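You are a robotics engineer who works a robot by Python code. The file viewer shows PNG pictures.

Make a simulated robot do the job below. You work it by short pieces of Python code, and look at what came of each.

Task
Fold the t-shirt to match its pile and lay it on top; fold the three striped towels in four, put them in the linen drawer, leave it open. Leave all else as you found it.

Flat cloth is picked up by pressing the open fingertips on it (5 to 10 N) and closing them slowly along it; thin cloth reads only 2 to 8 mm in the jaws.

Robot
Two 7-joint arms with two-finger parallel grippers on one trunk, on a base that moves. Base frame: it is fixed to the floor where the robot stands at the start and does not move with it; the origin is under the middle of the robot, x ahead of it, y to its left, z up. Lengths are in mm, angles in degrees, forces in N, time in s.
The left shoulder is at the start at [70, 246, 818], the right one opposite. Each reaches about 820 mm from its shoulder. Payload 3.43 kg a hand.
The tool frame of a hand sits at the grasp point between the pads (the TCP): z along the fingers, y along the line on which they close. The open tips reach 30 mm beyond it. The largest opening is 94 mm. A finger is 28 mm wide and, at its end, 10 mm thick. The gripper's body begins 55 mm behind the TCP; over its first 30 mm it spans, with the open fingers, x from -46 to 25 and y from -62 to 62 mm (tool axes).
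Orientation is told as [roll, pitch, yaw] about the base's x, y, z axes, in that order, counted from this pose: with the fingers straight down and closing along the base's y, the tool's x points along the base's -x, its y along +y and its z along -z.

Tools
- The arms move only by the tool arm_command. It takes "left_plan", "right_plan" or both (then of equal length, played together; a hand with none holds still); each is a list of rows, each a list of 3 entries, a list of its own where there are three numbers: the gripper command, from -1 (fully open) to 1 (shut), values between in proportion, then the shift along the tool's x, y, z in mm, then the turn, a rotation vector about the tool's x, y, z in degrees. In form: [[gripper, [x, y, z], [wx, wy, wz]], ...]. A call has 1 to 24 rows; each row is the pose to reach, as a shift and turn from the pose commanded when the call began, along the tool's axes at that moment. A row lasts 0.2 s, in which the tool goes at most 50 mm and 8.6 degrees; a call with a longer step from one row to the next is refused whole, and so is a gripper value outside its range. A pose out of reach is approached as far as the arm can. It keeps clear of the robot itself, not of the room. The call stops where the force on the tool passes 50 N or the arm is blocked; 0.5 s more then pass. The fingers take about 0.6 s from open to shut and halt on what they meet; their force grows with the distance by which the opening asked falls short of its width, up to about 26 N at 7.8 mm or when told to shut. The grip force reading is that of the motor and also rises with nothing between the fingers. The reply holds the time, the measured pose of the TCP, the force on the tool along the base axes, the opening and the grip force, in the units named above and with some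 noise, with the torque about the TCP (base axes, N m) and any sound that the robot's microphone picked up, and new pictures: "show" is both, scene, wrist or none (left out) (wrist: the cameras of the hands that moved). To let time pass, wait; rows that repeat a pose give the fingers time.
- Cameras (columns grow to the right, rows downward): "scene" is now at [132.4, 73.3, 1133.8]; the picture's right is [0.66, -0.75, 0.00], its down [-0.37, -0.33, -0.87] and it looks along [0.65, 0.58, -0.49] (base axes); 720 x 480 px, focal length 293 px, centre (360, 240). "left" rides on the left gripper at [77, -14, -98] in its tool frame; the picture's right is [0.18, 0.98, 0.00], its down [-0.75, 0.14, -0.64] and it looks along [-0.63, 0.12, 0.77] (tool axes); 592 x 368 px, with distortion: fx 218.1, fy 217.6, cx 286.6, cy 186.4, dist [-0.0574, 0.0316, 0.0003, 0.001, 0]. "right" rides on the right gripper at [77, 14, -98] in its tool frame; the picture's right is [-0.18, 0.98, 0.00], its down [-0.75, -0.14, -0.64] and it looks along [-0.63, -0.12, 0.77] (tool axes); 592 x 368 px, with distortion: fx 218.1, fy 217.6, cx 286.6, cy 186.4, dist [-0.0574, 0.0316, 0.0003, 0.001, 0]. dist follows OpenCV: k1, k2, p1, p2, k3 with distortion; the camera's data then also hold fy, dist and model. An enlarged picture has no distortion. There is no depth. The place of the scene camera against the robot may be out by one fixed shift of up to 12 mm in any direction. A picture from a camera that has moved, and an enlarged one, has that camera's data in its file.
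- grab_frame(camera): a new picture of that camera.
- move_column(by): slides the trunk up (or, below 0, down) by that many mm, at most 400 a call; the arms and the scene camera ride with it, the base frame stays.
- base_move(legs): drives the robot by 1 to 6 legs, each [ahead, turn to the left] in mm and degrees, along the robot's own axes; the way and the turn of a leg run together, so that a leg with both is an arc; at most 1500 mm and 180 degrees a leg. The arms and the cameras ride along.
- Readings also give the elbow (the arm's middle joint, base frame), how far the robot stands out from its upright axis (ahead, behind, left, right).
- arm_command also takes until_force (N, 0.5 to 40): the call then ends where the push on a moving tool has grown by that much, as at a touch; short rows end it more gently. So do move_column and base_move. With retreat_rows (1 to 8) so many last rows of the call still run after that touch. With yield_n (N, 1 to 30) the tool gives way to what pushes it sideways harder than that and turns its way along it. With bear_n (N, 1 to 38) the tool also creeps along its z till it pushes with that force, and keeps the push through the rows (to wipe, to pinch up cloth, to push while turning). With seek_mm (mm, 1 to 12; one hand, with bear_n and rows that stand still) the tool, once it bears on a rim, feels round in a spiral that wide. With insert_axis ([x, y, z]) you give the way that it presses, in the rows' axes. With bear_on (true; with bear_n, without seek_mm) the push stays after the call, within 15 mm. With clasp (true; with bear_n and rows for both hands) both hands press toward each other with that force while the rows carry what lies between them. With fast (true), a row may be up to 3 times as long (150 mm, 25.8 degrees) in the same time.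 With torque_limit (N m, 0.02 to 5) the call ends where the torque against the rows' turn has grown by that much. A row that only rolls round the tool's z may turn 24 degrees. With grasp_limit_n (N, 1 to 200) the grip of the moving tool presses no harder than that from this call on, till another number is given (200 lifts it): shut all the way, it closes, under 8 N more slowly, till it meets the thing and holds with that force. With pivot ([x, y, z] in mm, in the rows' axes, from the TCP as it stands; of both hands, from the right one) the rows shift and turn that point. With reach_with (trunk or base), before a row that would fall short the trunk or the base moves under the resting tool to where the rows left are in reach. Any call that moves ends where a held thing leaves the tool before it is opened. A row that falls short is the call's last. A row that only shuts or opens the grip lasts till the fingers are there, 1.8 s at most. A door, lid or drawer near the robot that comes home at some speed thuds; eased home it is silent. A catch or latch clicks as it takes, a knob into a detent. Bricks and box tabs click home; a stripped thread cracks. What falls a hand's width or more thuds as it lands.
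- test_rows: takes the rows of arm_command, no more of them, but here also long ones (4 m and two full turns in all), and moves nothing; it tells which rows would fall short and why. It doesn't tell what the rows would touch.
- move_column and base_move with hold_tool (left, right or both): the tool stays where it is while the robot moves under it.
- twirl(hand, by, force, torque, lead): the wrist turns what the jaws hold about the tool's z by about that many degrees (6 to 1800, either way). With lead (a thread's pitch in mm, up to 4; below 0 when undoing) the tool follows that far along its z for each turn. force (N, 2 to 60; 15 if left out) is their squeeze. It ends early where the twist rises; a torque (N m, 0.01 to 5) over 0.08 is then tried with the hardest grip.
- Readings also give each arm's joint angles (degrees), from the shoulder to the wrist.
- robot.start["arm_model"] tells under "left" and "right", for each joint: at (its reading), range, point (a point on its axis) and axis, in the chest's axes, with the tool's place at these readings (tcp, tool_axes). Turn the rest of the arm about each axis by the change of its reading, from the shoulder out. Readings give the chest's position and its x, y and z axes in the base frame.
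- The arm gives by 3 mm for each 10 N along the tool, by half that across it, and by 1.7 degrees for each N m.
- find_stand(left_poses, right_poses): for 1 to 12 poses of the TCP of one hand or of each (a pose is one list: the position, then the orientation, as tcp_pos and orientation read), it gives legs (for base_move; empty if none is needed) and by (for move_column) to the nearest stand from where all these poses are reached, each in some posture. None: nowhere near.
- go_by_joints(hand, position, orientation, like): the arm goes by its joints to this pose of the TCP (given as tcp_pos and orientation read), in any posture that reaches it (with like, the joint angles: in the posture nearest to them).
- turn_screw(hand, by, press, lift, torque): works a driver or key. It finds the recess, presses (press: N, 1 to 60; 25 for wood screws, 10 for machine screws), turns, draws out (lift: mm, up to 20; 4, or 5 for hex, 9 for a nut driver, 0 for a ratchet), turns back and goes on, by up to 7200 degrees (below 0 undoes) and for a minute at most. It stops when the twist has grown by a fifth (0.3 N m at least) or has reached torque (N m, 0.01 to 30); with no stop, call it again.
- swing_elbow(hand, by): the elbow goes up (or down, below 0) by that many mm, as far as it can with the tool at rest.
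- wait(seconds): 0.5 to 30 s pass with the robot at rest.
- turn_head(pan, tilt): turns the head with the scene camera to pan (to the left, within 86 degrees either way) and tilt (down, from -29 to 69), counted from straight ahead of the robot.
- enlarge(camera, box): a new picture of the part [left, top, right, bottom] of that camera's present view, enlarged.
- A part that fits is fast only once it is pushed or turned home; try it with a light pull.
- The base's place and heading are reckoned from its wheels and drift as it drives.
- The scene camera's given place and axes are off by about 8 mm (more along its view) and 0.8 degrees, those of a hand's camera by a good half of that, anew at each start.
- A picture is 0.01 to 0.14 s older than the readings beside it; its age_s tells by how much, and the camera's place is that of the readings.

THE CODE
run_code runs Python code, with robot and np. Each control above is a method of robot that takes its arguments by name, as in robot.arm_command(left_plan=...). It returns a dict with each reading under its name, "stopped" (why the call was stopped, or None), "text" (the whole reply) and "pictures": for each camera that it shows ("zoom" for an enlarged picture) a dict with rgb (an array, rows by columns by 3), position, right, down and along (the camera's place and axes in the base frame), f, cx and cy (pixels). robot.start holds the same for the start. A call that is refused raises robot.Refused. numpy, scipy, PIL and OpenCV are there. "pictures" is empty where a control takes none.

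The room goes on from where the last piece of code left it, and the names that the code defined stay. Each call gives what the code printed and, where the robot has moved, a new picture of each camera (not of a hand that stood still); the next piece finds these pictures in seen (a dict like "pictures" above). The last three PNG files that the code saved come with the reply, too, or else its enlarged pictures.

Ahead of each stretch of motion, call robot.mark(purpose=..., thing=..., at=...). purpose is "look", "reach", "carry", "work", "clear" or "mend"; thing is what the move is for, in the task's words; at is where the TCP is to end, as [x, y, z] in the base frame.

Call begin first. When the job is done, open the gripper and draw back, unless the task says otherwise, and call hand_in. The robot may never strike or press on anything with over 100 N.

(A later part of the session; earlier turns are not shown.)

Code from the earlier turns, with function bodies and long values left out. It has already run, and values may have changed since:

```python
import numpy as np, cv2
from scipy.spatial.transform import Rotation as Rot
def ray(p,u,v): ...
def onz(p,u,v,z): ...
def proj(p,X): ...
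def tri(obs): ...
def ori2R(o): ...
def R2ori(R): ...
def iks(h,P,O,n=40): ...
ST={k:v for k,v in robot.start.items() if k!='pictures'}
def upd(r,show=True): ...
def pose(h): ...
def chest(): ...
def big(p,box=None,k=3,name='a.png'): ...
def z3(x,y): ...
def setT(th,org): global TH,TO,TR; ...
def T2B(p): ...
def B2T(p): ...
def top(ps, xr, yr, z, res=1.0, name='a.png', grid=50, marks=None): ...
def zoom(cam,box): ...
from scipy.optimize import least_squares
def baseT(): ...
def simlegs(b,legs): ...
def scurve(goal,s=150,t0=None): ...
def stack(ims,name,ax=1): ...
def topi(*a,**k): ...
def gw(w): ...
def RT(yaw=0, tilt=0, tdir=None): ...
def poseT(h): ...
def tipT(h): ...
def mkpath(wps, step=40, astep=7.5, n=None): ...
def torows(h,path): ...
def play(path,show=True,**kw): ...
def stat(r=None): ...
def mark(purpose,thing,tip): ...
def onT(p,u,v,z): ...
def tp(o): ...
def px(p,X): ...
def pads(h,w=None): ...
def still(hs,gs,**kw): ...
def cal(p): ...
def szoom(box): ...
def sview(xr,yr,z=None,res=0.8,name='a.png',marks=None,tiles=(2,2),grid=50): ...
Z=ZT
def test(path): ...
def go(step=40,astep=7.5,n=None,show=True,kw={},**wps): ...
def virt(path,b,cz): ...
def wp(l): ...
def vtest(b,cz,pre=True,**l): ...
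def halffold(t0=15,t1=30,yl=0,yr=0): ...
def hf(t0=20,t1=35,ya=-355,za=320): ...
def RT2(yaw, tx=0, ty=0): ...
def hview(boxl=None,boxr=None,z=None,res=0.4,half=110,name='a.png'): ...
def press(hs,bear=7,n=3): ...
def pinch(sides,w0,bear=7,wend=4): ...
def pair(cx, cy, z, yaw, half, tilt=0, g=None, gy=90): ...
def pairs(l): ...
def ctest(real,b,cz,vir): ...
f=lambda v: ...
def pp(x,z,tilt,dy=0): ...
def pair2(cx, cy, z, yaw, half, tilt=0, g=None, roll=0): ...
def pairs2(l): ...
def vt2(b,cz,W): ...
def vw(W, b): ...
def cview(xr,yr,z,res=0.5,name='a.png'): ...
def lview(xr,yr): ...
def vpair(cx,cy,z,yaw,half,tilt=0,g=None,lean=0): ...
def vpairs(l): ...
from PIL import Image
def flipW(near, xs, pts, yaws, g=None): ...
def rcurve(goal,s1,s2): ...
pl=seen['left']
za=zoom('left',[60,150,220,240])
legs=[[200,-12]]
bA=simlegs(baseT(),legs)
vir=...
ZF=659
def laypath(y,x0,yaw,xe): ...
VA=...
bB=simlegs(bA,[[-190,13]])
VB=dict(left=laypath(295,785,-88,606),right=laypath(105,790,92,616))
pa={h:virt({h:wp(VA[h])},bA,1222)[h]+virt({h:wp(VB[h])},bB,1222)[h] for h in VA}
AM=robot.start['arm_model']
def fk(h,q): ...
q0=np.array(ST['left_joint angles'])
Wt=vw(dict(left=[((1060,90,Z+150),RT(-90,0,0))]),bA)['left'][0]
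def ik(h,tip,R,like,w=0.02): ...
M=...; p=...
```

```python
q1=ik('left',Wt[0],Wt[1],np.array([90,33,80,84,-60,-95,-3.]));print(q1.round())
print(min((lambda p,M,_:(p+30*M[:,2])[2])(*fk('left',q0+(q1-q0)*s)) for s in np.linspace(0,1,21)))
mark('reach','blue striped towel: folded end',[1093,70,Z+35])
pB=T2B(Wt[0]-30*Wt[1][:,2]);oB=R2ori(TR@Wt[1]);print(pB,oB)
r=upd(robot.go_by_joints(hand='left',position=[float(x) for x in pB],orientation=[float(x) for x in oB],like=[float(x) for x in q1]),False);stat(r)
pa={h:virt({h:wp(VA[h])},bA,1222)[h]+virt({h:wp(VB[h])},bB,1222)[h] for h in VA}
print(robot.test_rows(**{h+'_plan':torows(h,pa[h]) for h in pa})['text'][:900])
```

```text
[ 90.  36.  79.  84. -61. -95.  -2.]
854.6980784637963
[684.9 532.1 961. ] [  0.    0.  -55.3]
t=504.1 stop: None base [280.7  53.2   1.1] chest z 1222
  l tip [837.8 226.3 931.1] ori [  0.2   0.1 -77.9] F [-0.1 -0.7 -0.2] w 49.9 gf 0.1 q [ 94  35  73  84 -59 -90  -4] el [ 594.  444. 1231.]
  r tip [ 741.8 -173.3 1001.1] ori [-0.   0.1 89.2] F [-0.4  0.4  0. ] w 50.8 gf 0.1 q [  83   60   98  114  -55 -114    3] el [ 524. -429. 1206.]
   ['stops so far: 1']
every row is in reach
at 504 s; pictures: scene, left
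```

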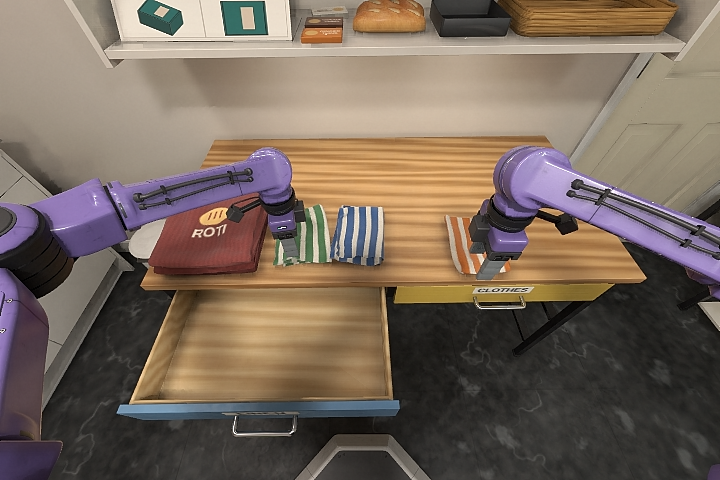

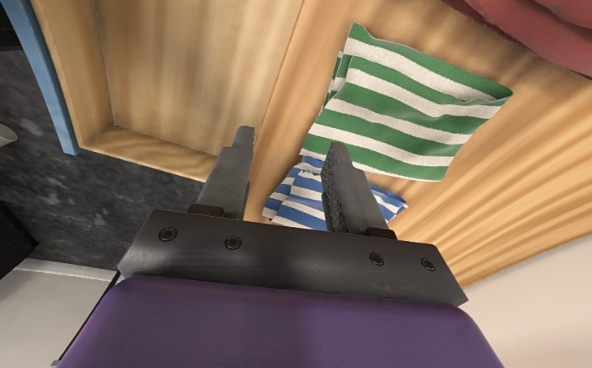

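```python
r=upd(robot.base_move(legs=legs),False);stat(r)
r=go(left=[((1093,72,Z+70),RT(-90,3,180),gw(50))],right=[((872,-280,Z+70),RT(90,3,0),gw(50))],step=35)
hview(z=Z+8,half=110,res=0.4)
za=zoom('left',[180,40,420,220]);zb=zoom('right',[150,20,410,220])
Image.fromarray(za['rgb']).save('b.png');Image.fromarray(zb['rgb']).save('c.png')
```

```text
t=506.4 stop: None base [472.7  38.8 -10.6] chest z 1222
  l tip [1057.1   95.3  931.3] ori [  0.3   0.1 -89.5] F [-1.  -0.4  0.6] w 49.9 gf 0.1 q [ 94  35  73  84 -59 -90  -4] el [ 864.  357. 1231.]
  r tip [ 882.7 -276.5 1001.8] ori [-0.1  0.1 77.6] F [-0.2  0.3 -0.3] w 50.8 gf 0.1 q [  83   60   97  114  -55 -114    3] el [ 619. -483. 1206.]
   ['stops so far: 1']
t=507.9 stop: None base [472.7  38.8 -10.6] chest z 1221
  l tip [1092.9   71.6  850.6] ori [ -3.    0.1 -89.8] F [-1.1 -0.4  1. ] w 49.9 gf 0.2 q [ 83  21  74  59 -59 -87 -16] el [ 875.  290. 1178.]
  r tip [ 872.2 -280.4  850.4] ori [-2.9  0.2 89.9] F [-0.3  0.1  0.4] w 50.8 gf 0.1 q [ 65  60  93 112 -84 -90 -20] el [ 604. -480. 1151.]
   ["left joints allow a turn about the tool's z of: [160.0, -230.0]", "right joints allow a turn about the tool's z of: [190.0, -150.0]", 'stops so far: 1']
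at 508 s; pictures: scene, right, left, a.png, b.png, c.png
```

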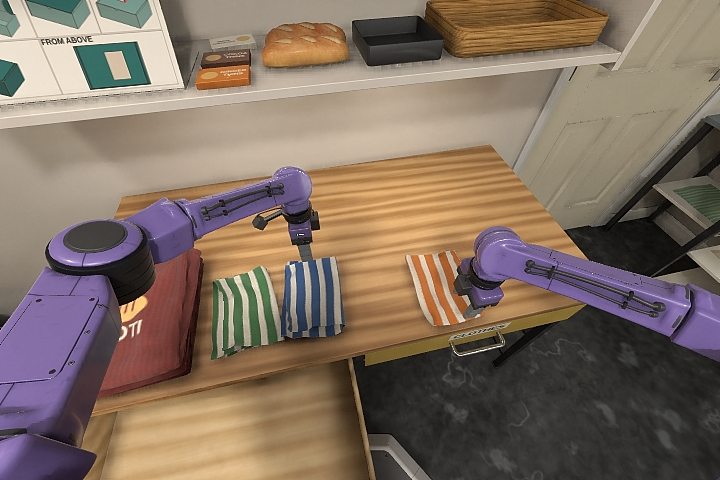

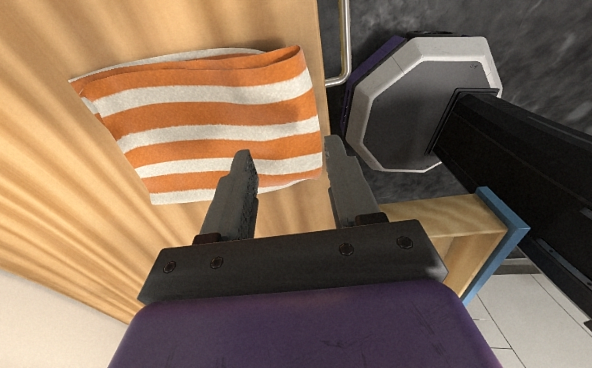

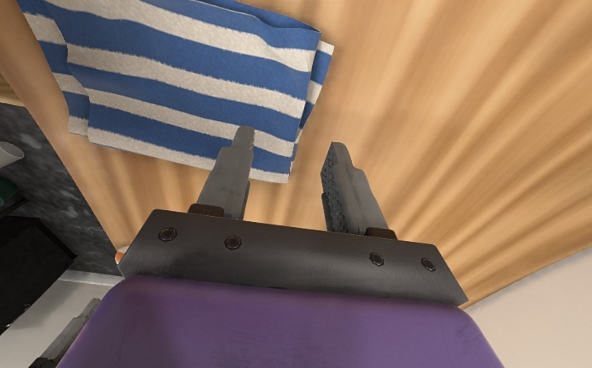

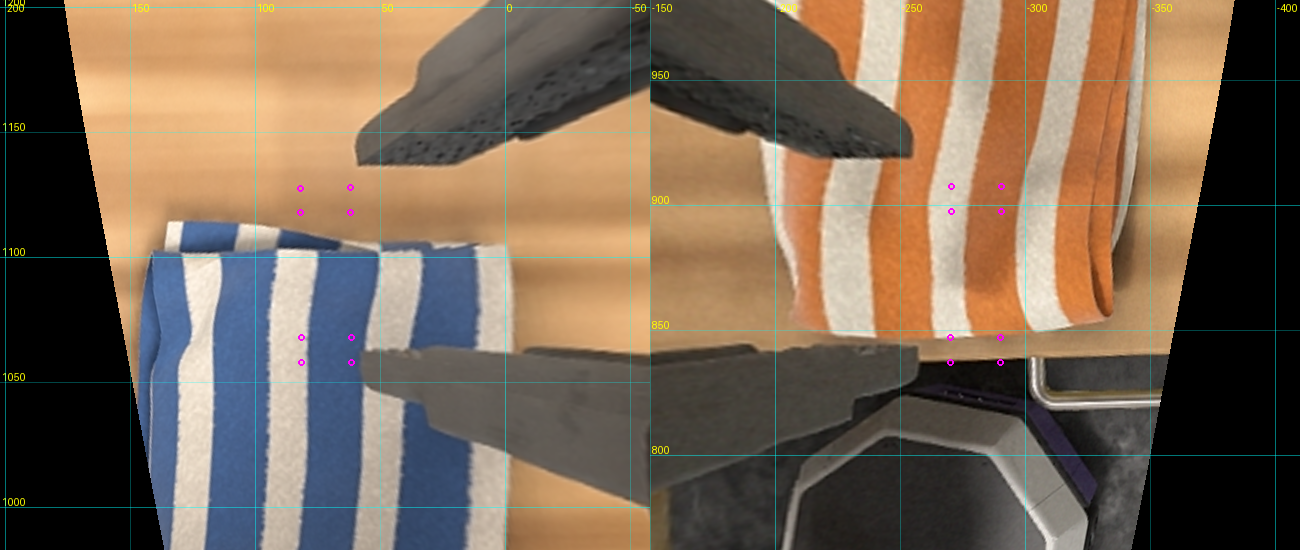

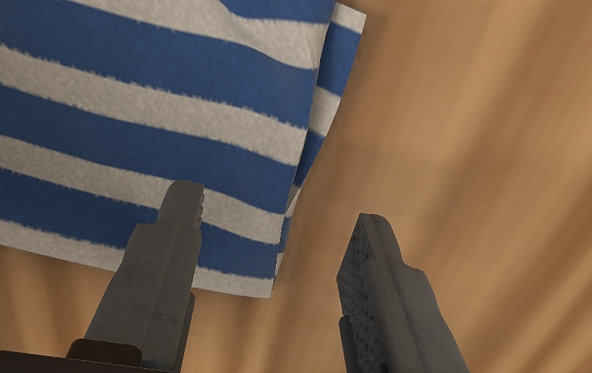

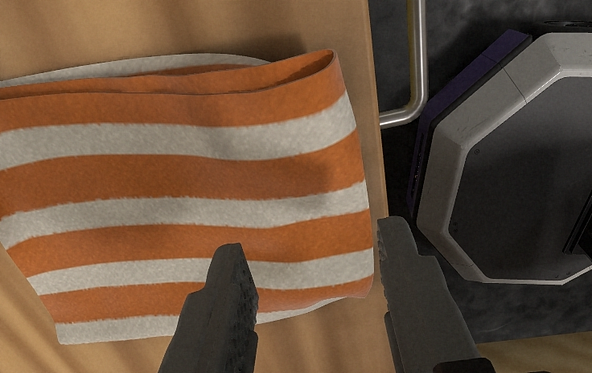

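```python
zs=szoom([405,280,495,340]);Image.fromarray(zs['rgb']).save('a.png')
zc=zoom('right',[230,30,330,95]);Image.fromarray(zc['rgb']).save('b.png')
zd=zoom('right',[250,140,350,205]);Image.fromarray(zd['rgb']).save('c.png')
```

```text
at 508 s; pictures: a.png, b.png, c.png
```

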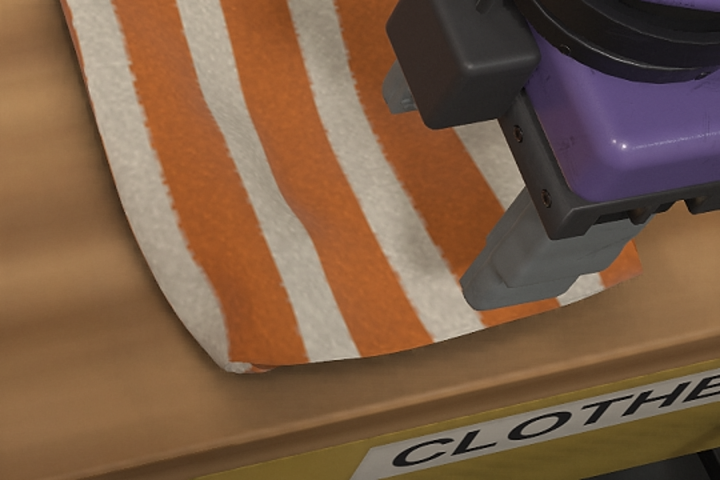

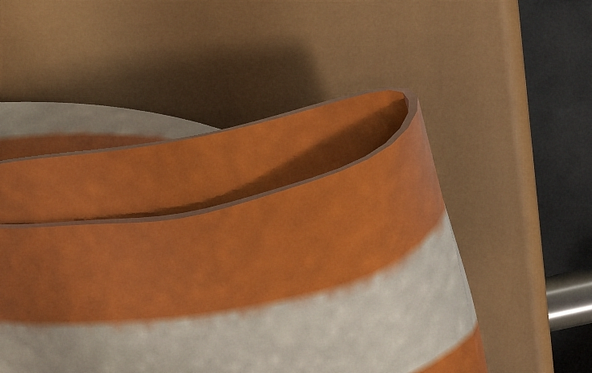

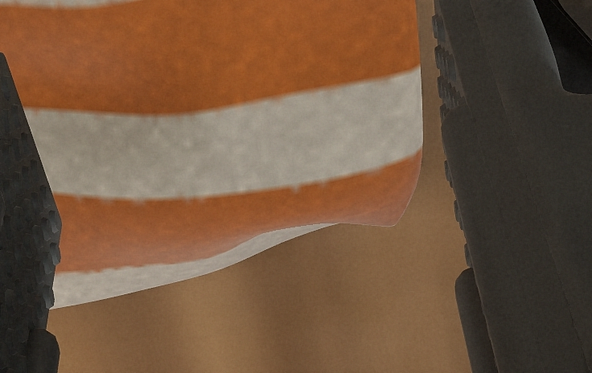

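```python
mark('look','orange striped towel: its lower half',[800,-285,Z+25])
r=go(left=[((1089,70,Z+50),RT(-90,3,180),gw(46)),((1088.5,69,Z+24),RT(-90,3,180),gw(46))],right=[((825,-283,Z+40),RT(90,22,0),gw(66)),((795,-290,Z+15),RT(90,55,0),gw(70))],step=30)
zc=zoom('right',[130,30,400,210]);Image.fromarray(zc['rgb']).save('b.png')
```

```text
7 rows: right hand would fall short: row 5, 6, 7 (row 5: joint 5 at its end (1 is at the shoulder); short by 6.0 mm and 3.0 degrees; another posture of the arm reaches the last pose; with reach_with the robot looks for a place from which the rows are in reach)
Traceback (most recent call last):
  File "code182", line 3, in <module>
    r=go(left=[((1089,70,Z+50),RT(-90,3,180),gw(46)),((1088.5,69,Z+24),RT(-90,3,180),gw(46))],right=[((825,-283,Z+40),RT(90,22,0),gw(66)),((795,-290,Z+15),RT(90,55,0),gw(70))],step=30)
  File "code30", line 8, in go
    assert test(pa),'not in reach'
           ~~~~^^^^
AssertionError: not in reach
at 508 s; pictures: scene
```

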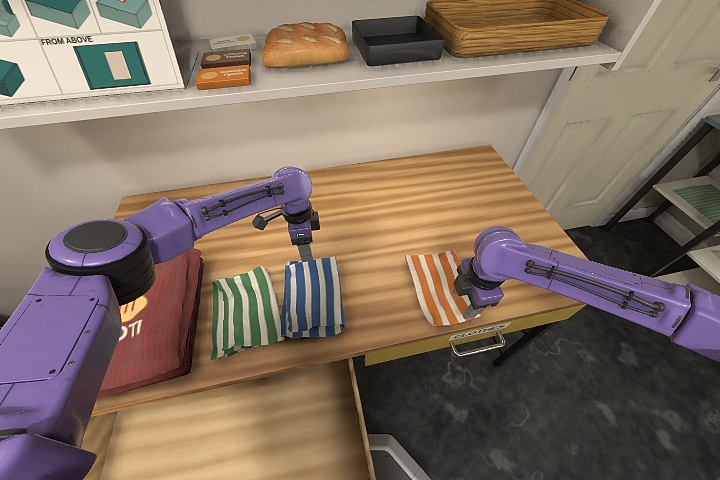

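```python
r=go(left=[((1089,70,Z+50),RT(-90,3,180),gw(46)),((1088.5,69,Z+24),RT(-90,3,180),gw(46))],right=[((805,-281,Z+45),RT(90,12,0),gw(60)),((775,-280,Z-15),RT(90,24,0),gw(66))],step=30)
zc=zoom('right',[20,30,330,230]);Image.fromarray(zc['rgb']).save('b.png')
```

```text
t=509.7 stop: None base [472.7  38.8 -10.6] chest z 1223
  l tip [1089.    69.1  804.5] ori [ -3.    0.2 -90.3] F [-1.  -0.5  1.1] w 46.8 gf 0.0 q [ 78  18  72  54 -61 -81 -20] el [ 870.  274. 1157.]
  r tip [ 775.3 -279.8  765.7] ori [-24.2   0.   90.3] F [-0.4 -0.5  1. ] w 67.0 gf 0.1 q [  42   76   85  129 -147  -58   -4] el [ 509. -500. 1149.]
   ["left joints allow a turn about the tool's z of: [150.0, -230.0]", "right joints allow a turn about the tool's z of: [180.0, -220.0]", 'stops so far: 1']
at 510 s; pictures: scene, right, left, b.png
```

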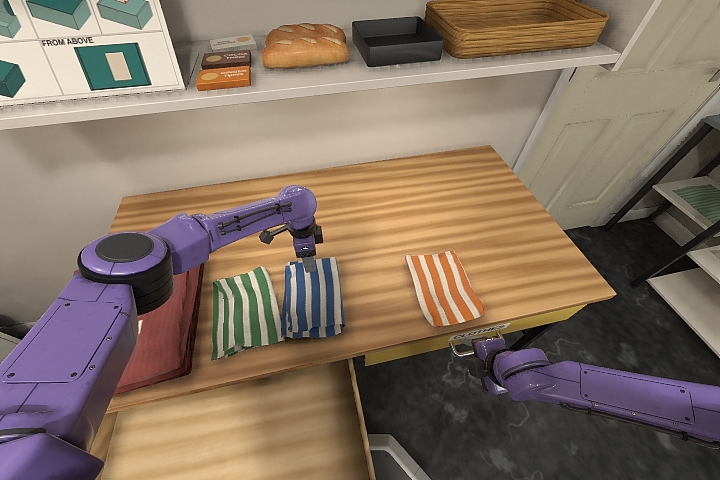

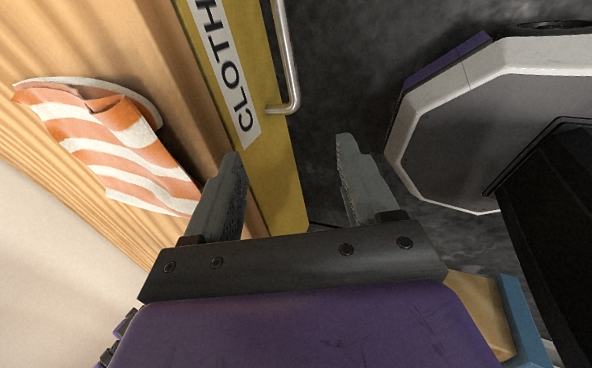

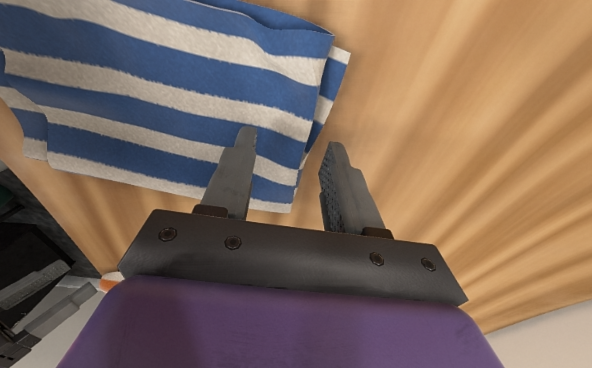

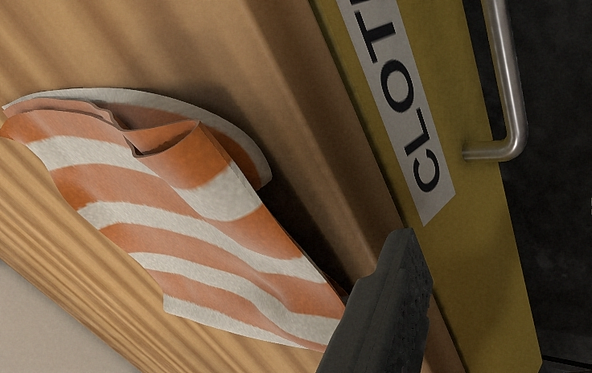

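```python
ze=zoom('right',[100,75,220,215]);Image.fromarray(ze['rgb']).resize((1184,746),Image.LANCZOS).save('a.png')
print(onT(zc,271,180,Z+3),onT(zc,258,190,Z+3),onT(zc,230,122,Z+3),onT(zc,150,92,Z+3),onT(zc,5,106,Z+3))
print(tp([(zc,200,122),(zb,332,50)]))
```

```text
[ 861.5 -308.1  784. ] [ 873.6 -303.5  784. ] [ 865.4 -330.4  784. ] [ 902.3 -342.9  784. ] [1042.7 -345.8  784. ]
(array([ 855.5, -335.4,  798.7]), [0.2, 0.2])
at 510 s; pictures: a.png
```

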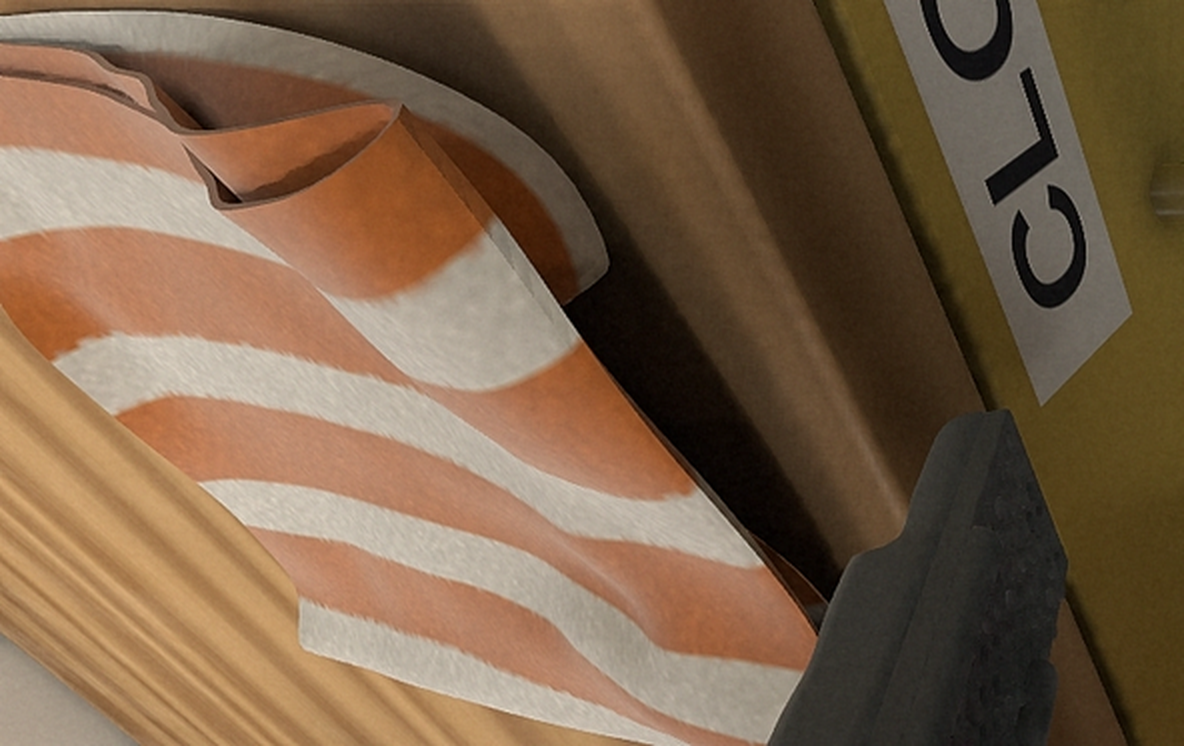

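```python
mark('reach','blue striped towel: its second fold',[1080,15,Z+35])
W=dict(left=[((1088,62,Z+55),RT(-108,0,0),gw(46)),((1084,35,Z+65),RT(-148,1,90),gw(46)),((1081,17,Z+55),RT(-176,3,90),gw(46)),((1080,15,Z+35),RT(-180,3,90),gw(46))],
       right=[((785,-265,Z+55),RT(80,10,0),gw(56)),((845,-130,Z+85),RT(40,0,0),gw(46)),((915,0,Z+65),RT(5,3,90),gw(46)),((925,17,Z+35),RT(0,3,90),gw(46))])
r=go(**W,step=35)
hview(z=Z+5,half=80,res=0.3)
```

```text
t=513.1 stop: None base [472.7  38.8 -10.6] chest z 1223
  l tip [1080.    15.1  816. ] ori [  -2.8    0.1 -179.8] F [-0.2 -0.7  0.7] w 46.8 gf 0.1 q [  75   11   81   52  -70  -88 -100] el [ 867.  240. 1144.]
  r tip [926.3  16.6 817.6] ori [ 2.9  0.5 -0.3] F [-0.7  0.2 -0.3] w 48.0 gf 0.1 q [ 64   7  91  79 -84 -96  92] el [ 752. -275. 1094.]
   ["left joints allow a turn about the tool's z of: [70.0, -310.0]", "right joints allow a turn about the tool's z of: [80.0, -260.0]", 'stops so far: 1']
at 513 s; pictures: scene, right, left, a.png
```

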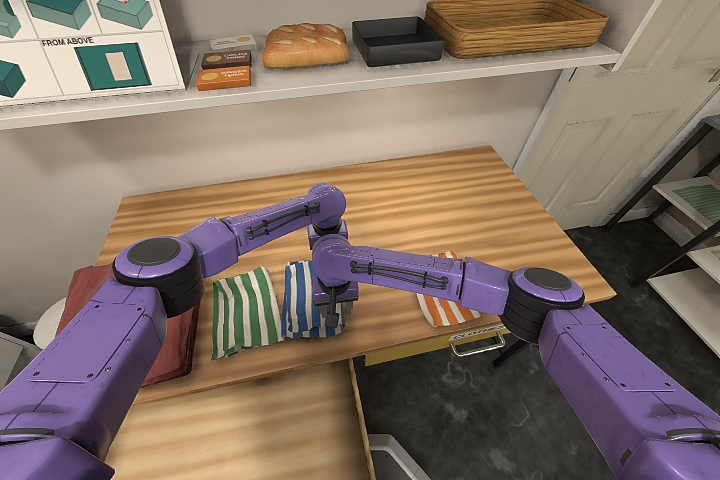

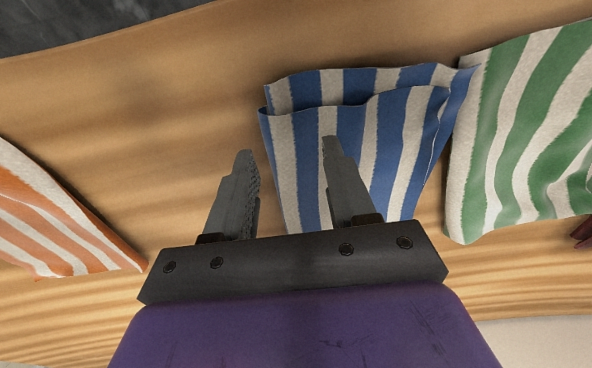

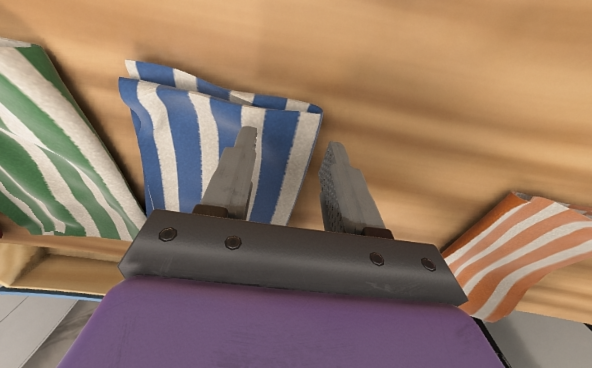

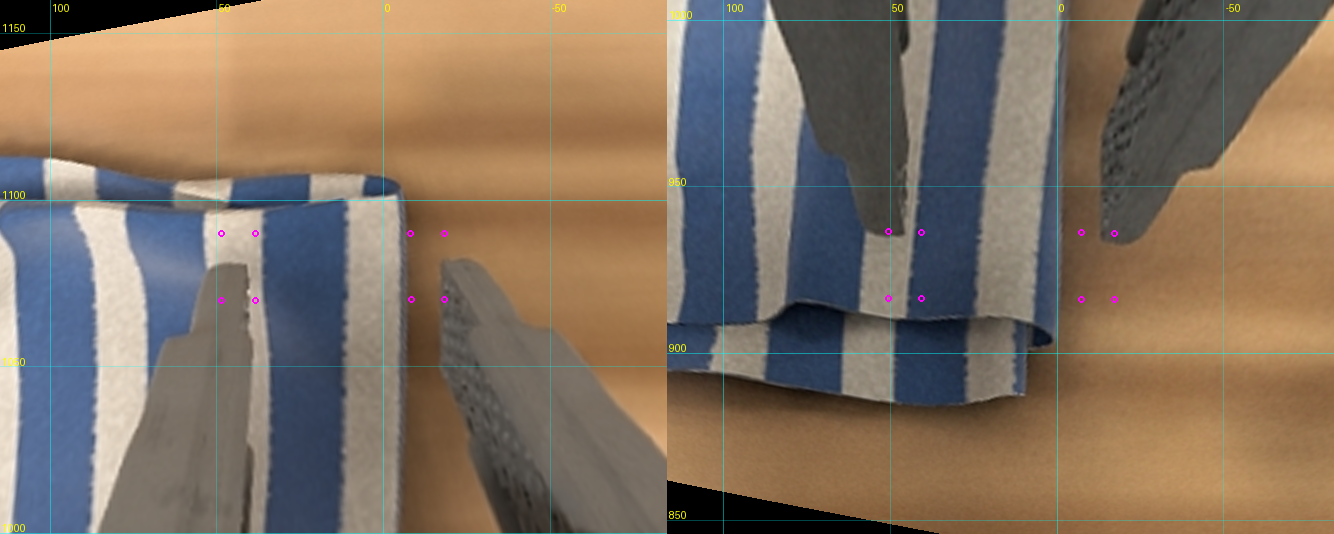

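```python
PH=2.3
def inpath(yc,H,dx=0):
    # over the drawer's front panel and down; x given at y=297, the drawer is skewed by PH
    L=[(478,870,0),(482,835,0),(532,818,0),(592,788,-4),(642,735,-8),(678,696,-10),(700+dx,ZF+22,-12)]
    return [(x-(yc-297)*np.tan(np.radians(PH)),yc+(x-620)*np.tan(np.radians(PH)),z,PH,H,t) for x,z,t in L]
H=75.5
lift=pairs2([(1002,45,Z+40,-90,H,0),(1000,70,Z+135,-84,H,0),(950,40,Z+180,-45,H,0),(850,-25,Z+180,-14,H,0)])
f=lambda v,b,s1,s2,g:simlegs(b,[[s1,v[0]],[v[1],0],[s2,g[2]-b[2]-v[0]]])[:2]-np.array(g[:2])
def sc(g,s1,s2,t0,b=None):
    b=baseT() if b is None else b
    v=least_squares(f,[t0,2*s1],args=(b,s1,s2,g)).x;return [[s1,float(v[0])],[float(v[1]),0],[s2,float(g[2]-b[2]-v[0])]]
B2=(215,275,8);print(sc(B2,-100,-110,-40))
ip=inpath(420,H);out=[(ip[-1][0]+15,ip[-1][1],ZF+45,PH,H,-6),(ip[-1][0]+20,ip[-1][1],ZF+130,PH,H,0)]
print(ctest(lift,B2,1222,pairs2(ip+out))[:700])
```

```text
[[-100, -47.92467939533666], [-160.35963550000577, 0], [-110, 66.52467939533666]]
every row is in reach
at 513 s; pictures: scene
```

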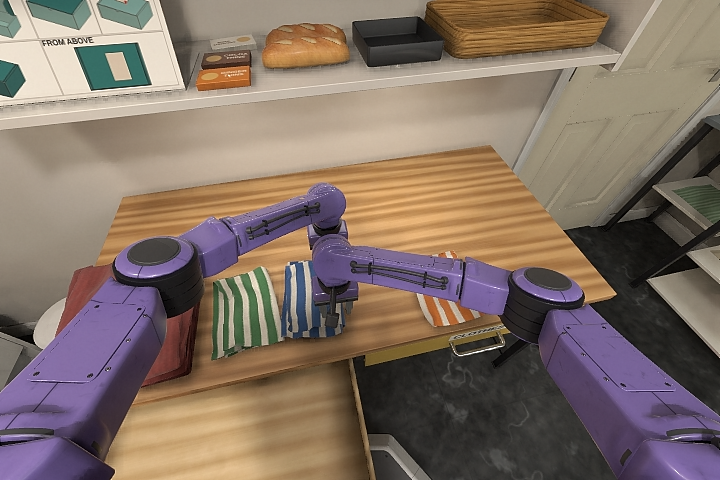

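```python
mark('reach','blue striped towel: its second fold',[1078,12,Z])
r=go(left=[((1078,12,Z+20),RT(-180,3,90),gw(46)),((1078,12,Z+5),RT(-180,3,90),gw(46))],right=[((927,18.5,Z+20),RT(0,3,90),gw(46)),((927,18.5,Z+5),RT(0,3,90),gw(46))],step=14,show=False)
r=press(['left','right']);stat(r)
r=pinch(dict(left=-1,right=1),46,wend=8)
za=zoom('left',[200,70,400,200]);zb=zoom('right',[190,70,390,200])
stack([za['rgb'],zb['rgb']],'a.png')
```

```text
t=516.3 stop: None base [472.7  38.8 -10.6] chest z 1222
  l tip [1077.6   12.1  782. ] ori [ -2.9   0.  180. ] F [-0.3 -2.4  5.6] w 46.5 gf 0.0 q [  72    7   79   45  -72  -84 -104] el [ 859.  223. 1127.]
  r tip [927.1  18.5 782.3] ori [ 3.4 -0.4  0.2] F [ 0.1 -0.3  5.2] w 48.0 gf 0.1 q [ 60   6  89  75 -90 -90  87] el [ 746. -267. 1079.]
   ["left joints allow a turn about the tool's z of: [60.0, -290.0]", "right joints allow a turn about the tool's z of: [80.0, -260.0]", 'stops so far: 1']
t=518.5 stop: None base [472.7  38.8 -10.6] chest z 1222
  l tip [1076.4   30.2  783.5] ori [ -3.   -0.4 180. ] F [-3.4 -2.2  7.1] w 9.9 gf 25.8 q [  73   11   78   50  -71  -83 -104] el [ 863.  242. 1131.]
  r tip [927.9  36.7 783.3] ori [ 3.3 -0.5  0.2] F [ 1.8 -2.2  6.1] w 13.0 gf 23.9 q [ 61   3  88  72 -89 -90  88] el [ 750. -250. 1081.]
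   ["left joints allow a turn about the tool's z of: [70.0, -310.0]", "right joints allow a turn about the tool's z of: [80.0, -260.0]", 'stops so far: 1']
at 519 s; pictures: scene, right, left, a.png
```

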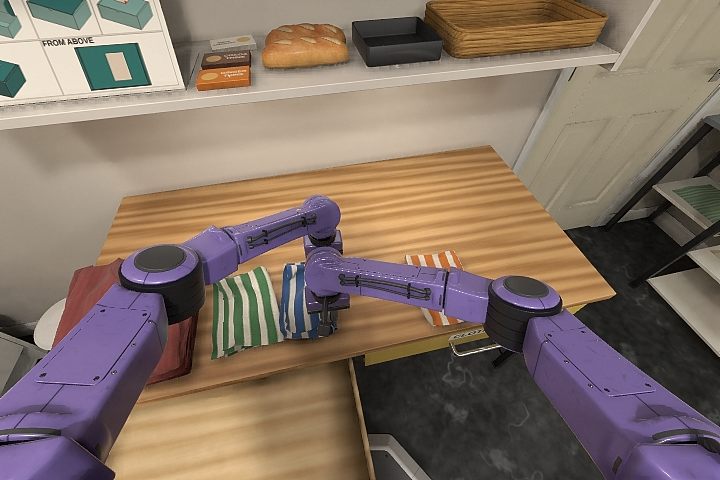

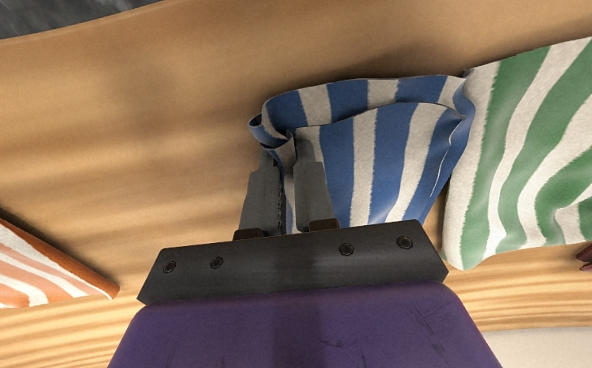

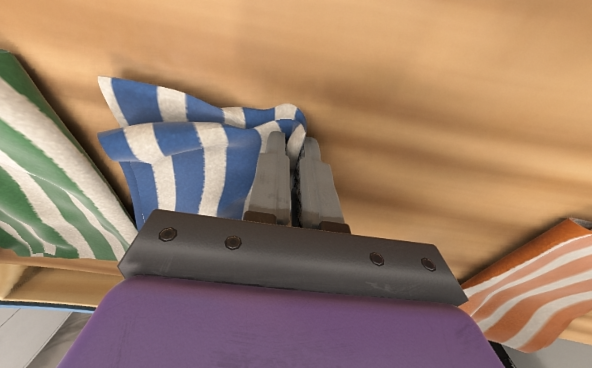

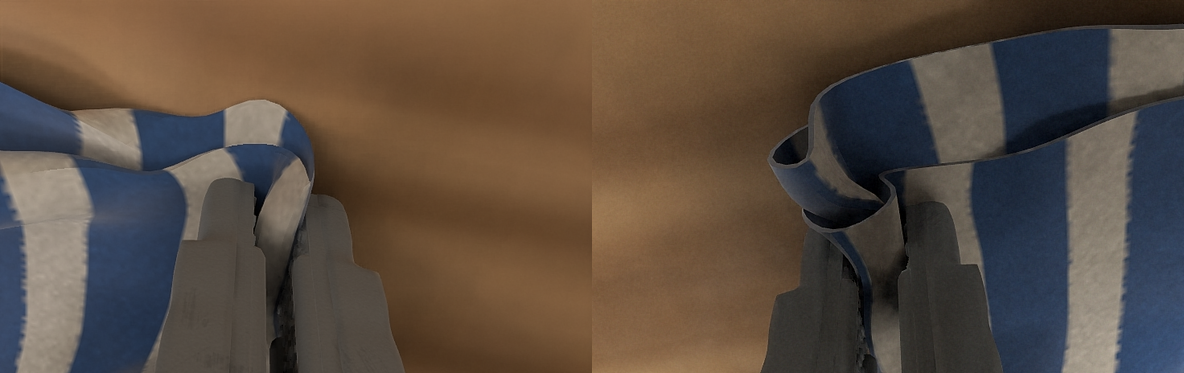

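```python
mark('carry','blue striped towel: into the linen drawer',[700,495,ZF+22])
lift=dict(left=[((1077,38,Z+40),RT(-180,1,90),1)]+pairs2([(1000,62,Z+135,-86,H,0),(950,35,Z+182,-45,H,0),(850,-25,Z+182,-14,H,0)])['left'],
          right=[((927,42,Z+40),RT(0,1,90),1)]+pairs2([(1000,62,Z+135,-86,H,0),(950,35,Z+182,-45,H,0),(850,-25,Z+182,-14,H,0)])['right'])
r=go(**lift,step=26,astep=6.5)
zs=szoom([200,190,500,390]);Image.fromarray(zs['rgb']).save('a.png')
za=zoom('left',[180,0,420,190]);zb=zoom('right',[170,0,410,190])
stack([za['rgb'],zb['rgb']],'b.png')
```

```text
t=522.7 stop: None base [472.7  38.8 -10.6] chest z 1222
  l tip [869.1  49.8 959.5] ori [   0.1    0.  -104.2] F [ 0.  -0.8  0.4] w 3.7 gf 25.3 q [106  37  67 122 -61 -86  13] el [ 853.  370. 1280.]
  r tip [831.3 -97.3 960.5] ori [ 0.2  0.1 75.8] F [ 0.3  0.6 -0.5] w 3.7 gf 26.5 q [  68   35  103  122  -62 -123   39] el [ 705. -404. 1135.]
   ["left joints allow a turn about the tool's z of: [200.0, -230.0]", "right joints allow a turn about the tool's z of: [220.0, -230.0]", 'stops so far: 1']
at 523 s; pictures: scene, right, left, a.png, b.png
```

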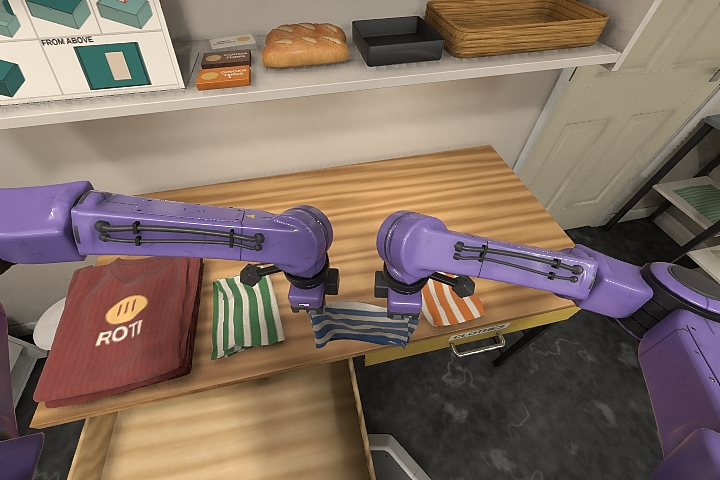

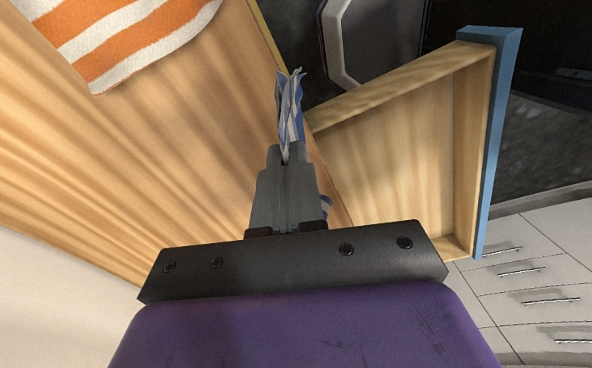

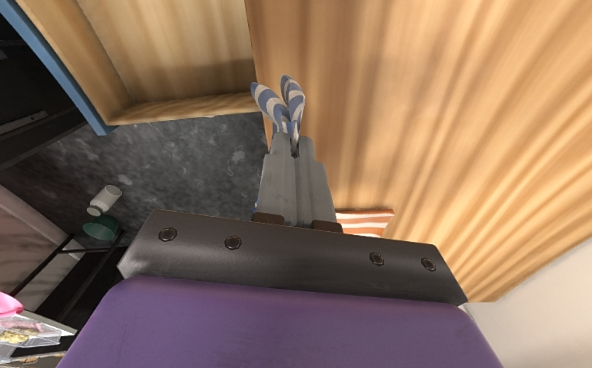

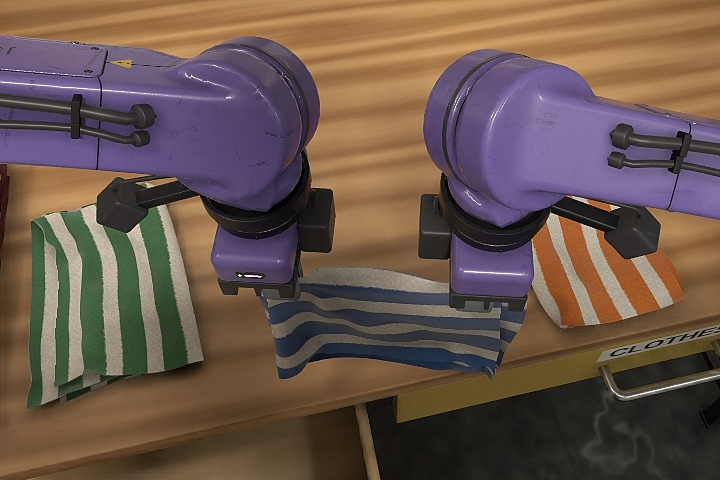

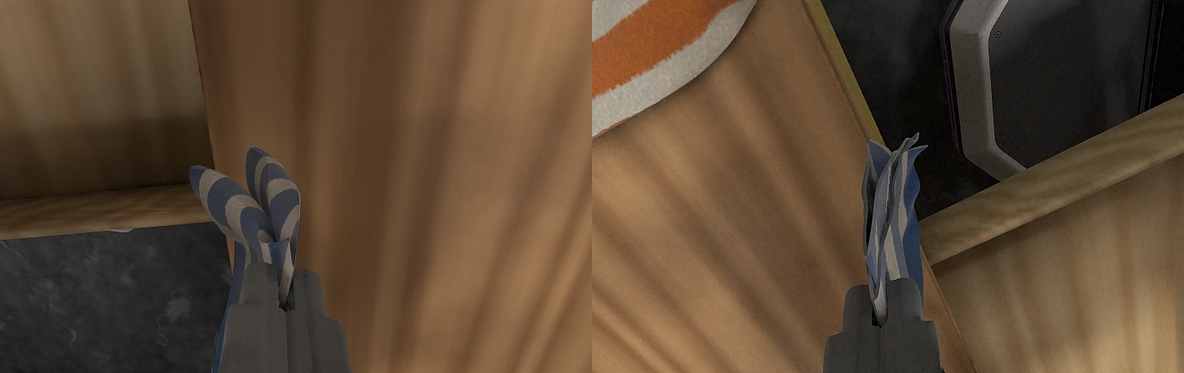

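```python
legs=sc(B2,-100,-110,-40)
r=upd(robot.base_move(legs=legs),False);stat(r)
r2=robot.grab_frame(camera='scene');s=cal(r2['pictures']['scene'])
Image.fromarray(s['rgb']).resize((1440,960),Image.LANCZOS).save('a.png')
hview(z=748,half=200,res=0.7,name='b.png')
```

```text
t=531.8 stop: None base [211.6 270.9   8.3] chest z 1222
  l tip [584.7 413.2 959.6] ori [  0.1  -0.1 -84.9] F [-1.2 -2.2  0.3] w 3.4 gf 25.9 q [106  37  67 122 -61 -86  14] el [ 466.  711. 1280.]
  r tip [596.4 261.5 960.3] ori [ 0.2  0.1 95. ] F [-0.4  1.2  0. ] w 3.7 gf 25.8 q [  68   35  103  122  -62 -123   39] el [ 576.  -71. 1135.]
   ['stops so far: 1']
at 533 s; pictures: scene, right, left, a.png, b.png
```

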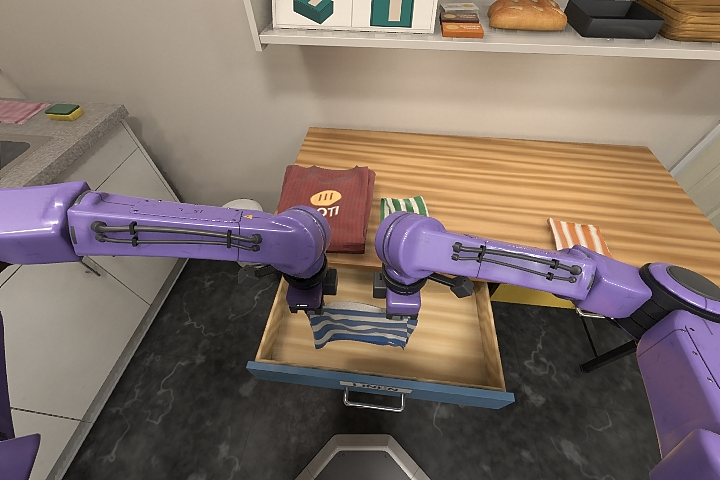

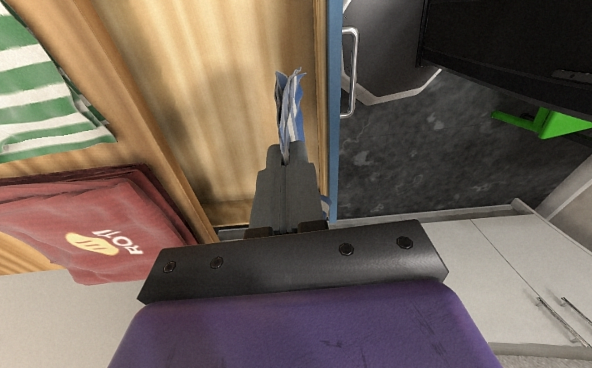

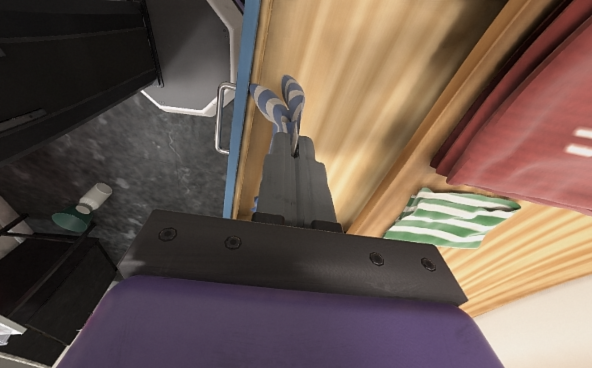

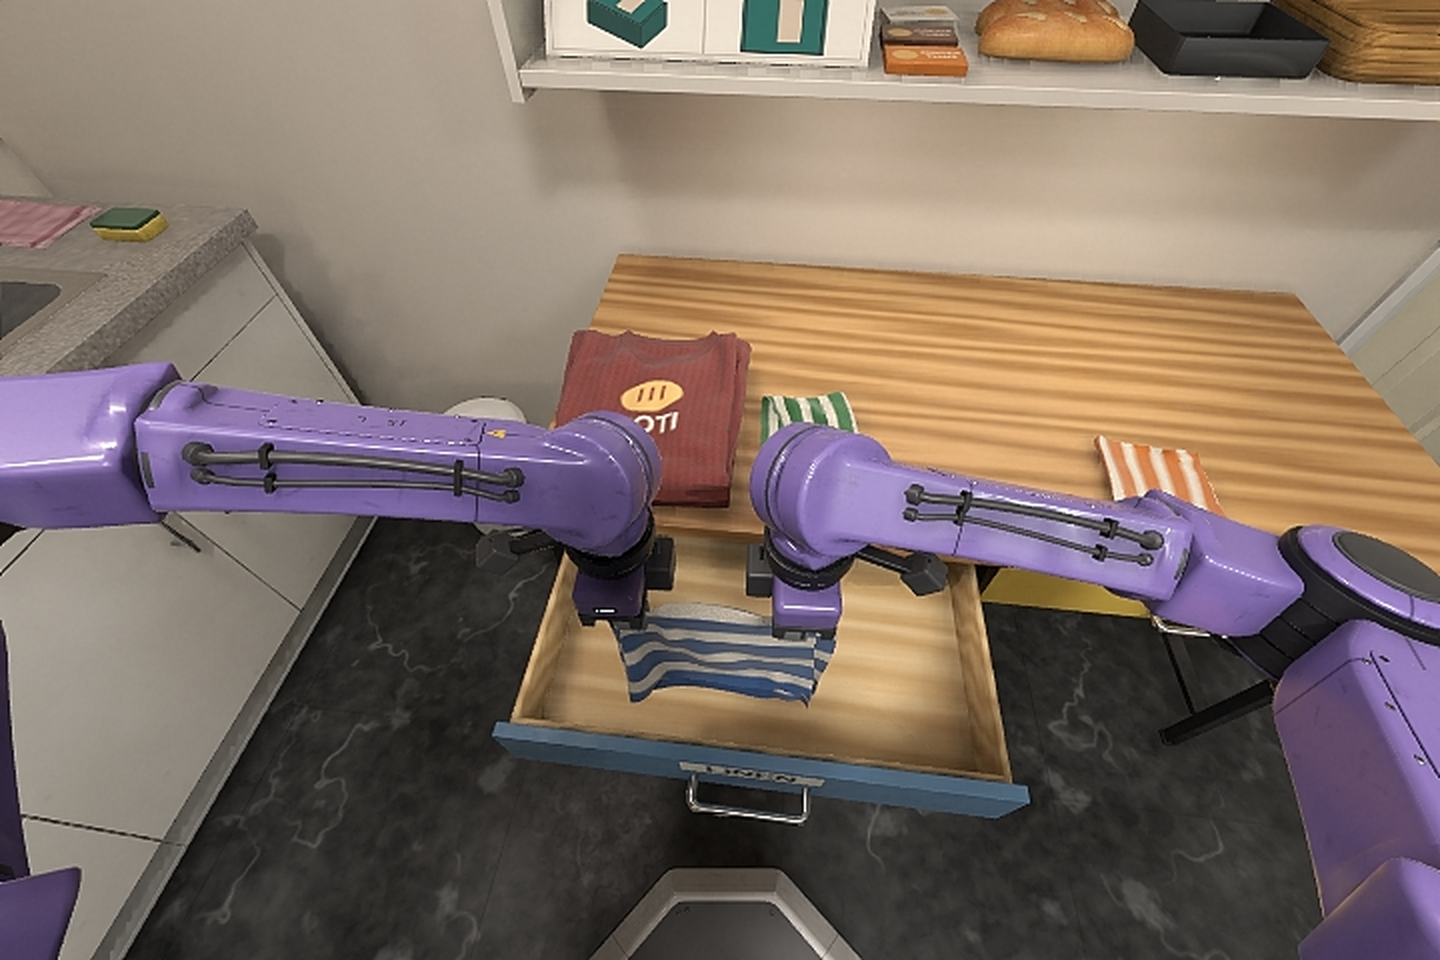

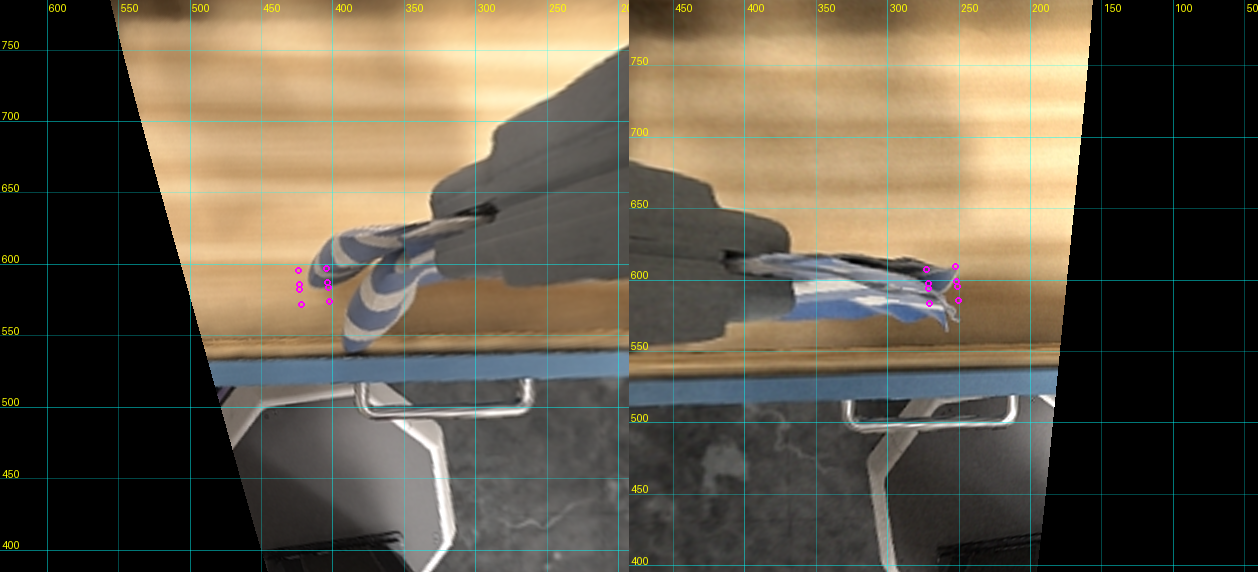

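```python
print(onT(s,259,359,742),onT(s,504,388,742))
ip=inpath(420,H)
W=pairs2([(505,395,925,3,H,0)]+ip)
r=go(**W,step=22)
zs=szoom([230,250,430,400]);Image.fromarray(zs['rgb']).save('a.png')
hview(z=ZF+5,half=130,res=0.45,name='b.png')
```

```text
[531.8 577.8 742. ] [550.9  -7.2 742. ]
t=539.2 stop: None base [211.6 270.9   8.3] chest z 1222
  l tip [692.5 498.4 680.9] ori [-12.1   0.4 -87.9] F [-1.6 -0.8  1.5] w 3.4 gf 26.0 q [ 67  16  65  51 -61 -74 -39] el [ 498.  613. 1100.]
  r tip [697.3 348.  681.3] ori [11.9  0.  92.3] F [-0.2  1.  -0.1] w 3.7 gf 25.7 q [ 52  -8 100  30 -89 -88 -20] el [ 534.  138. 1051.]
   ["left joints allow a turn about the tool's z of: [130.0, -240.0]", "right joints allow a turn about the tool's z of: [190.0, -150.0]", 'stops so far: 1']
at 539 s; pictures: scene, right, left, a.png, b.png
```

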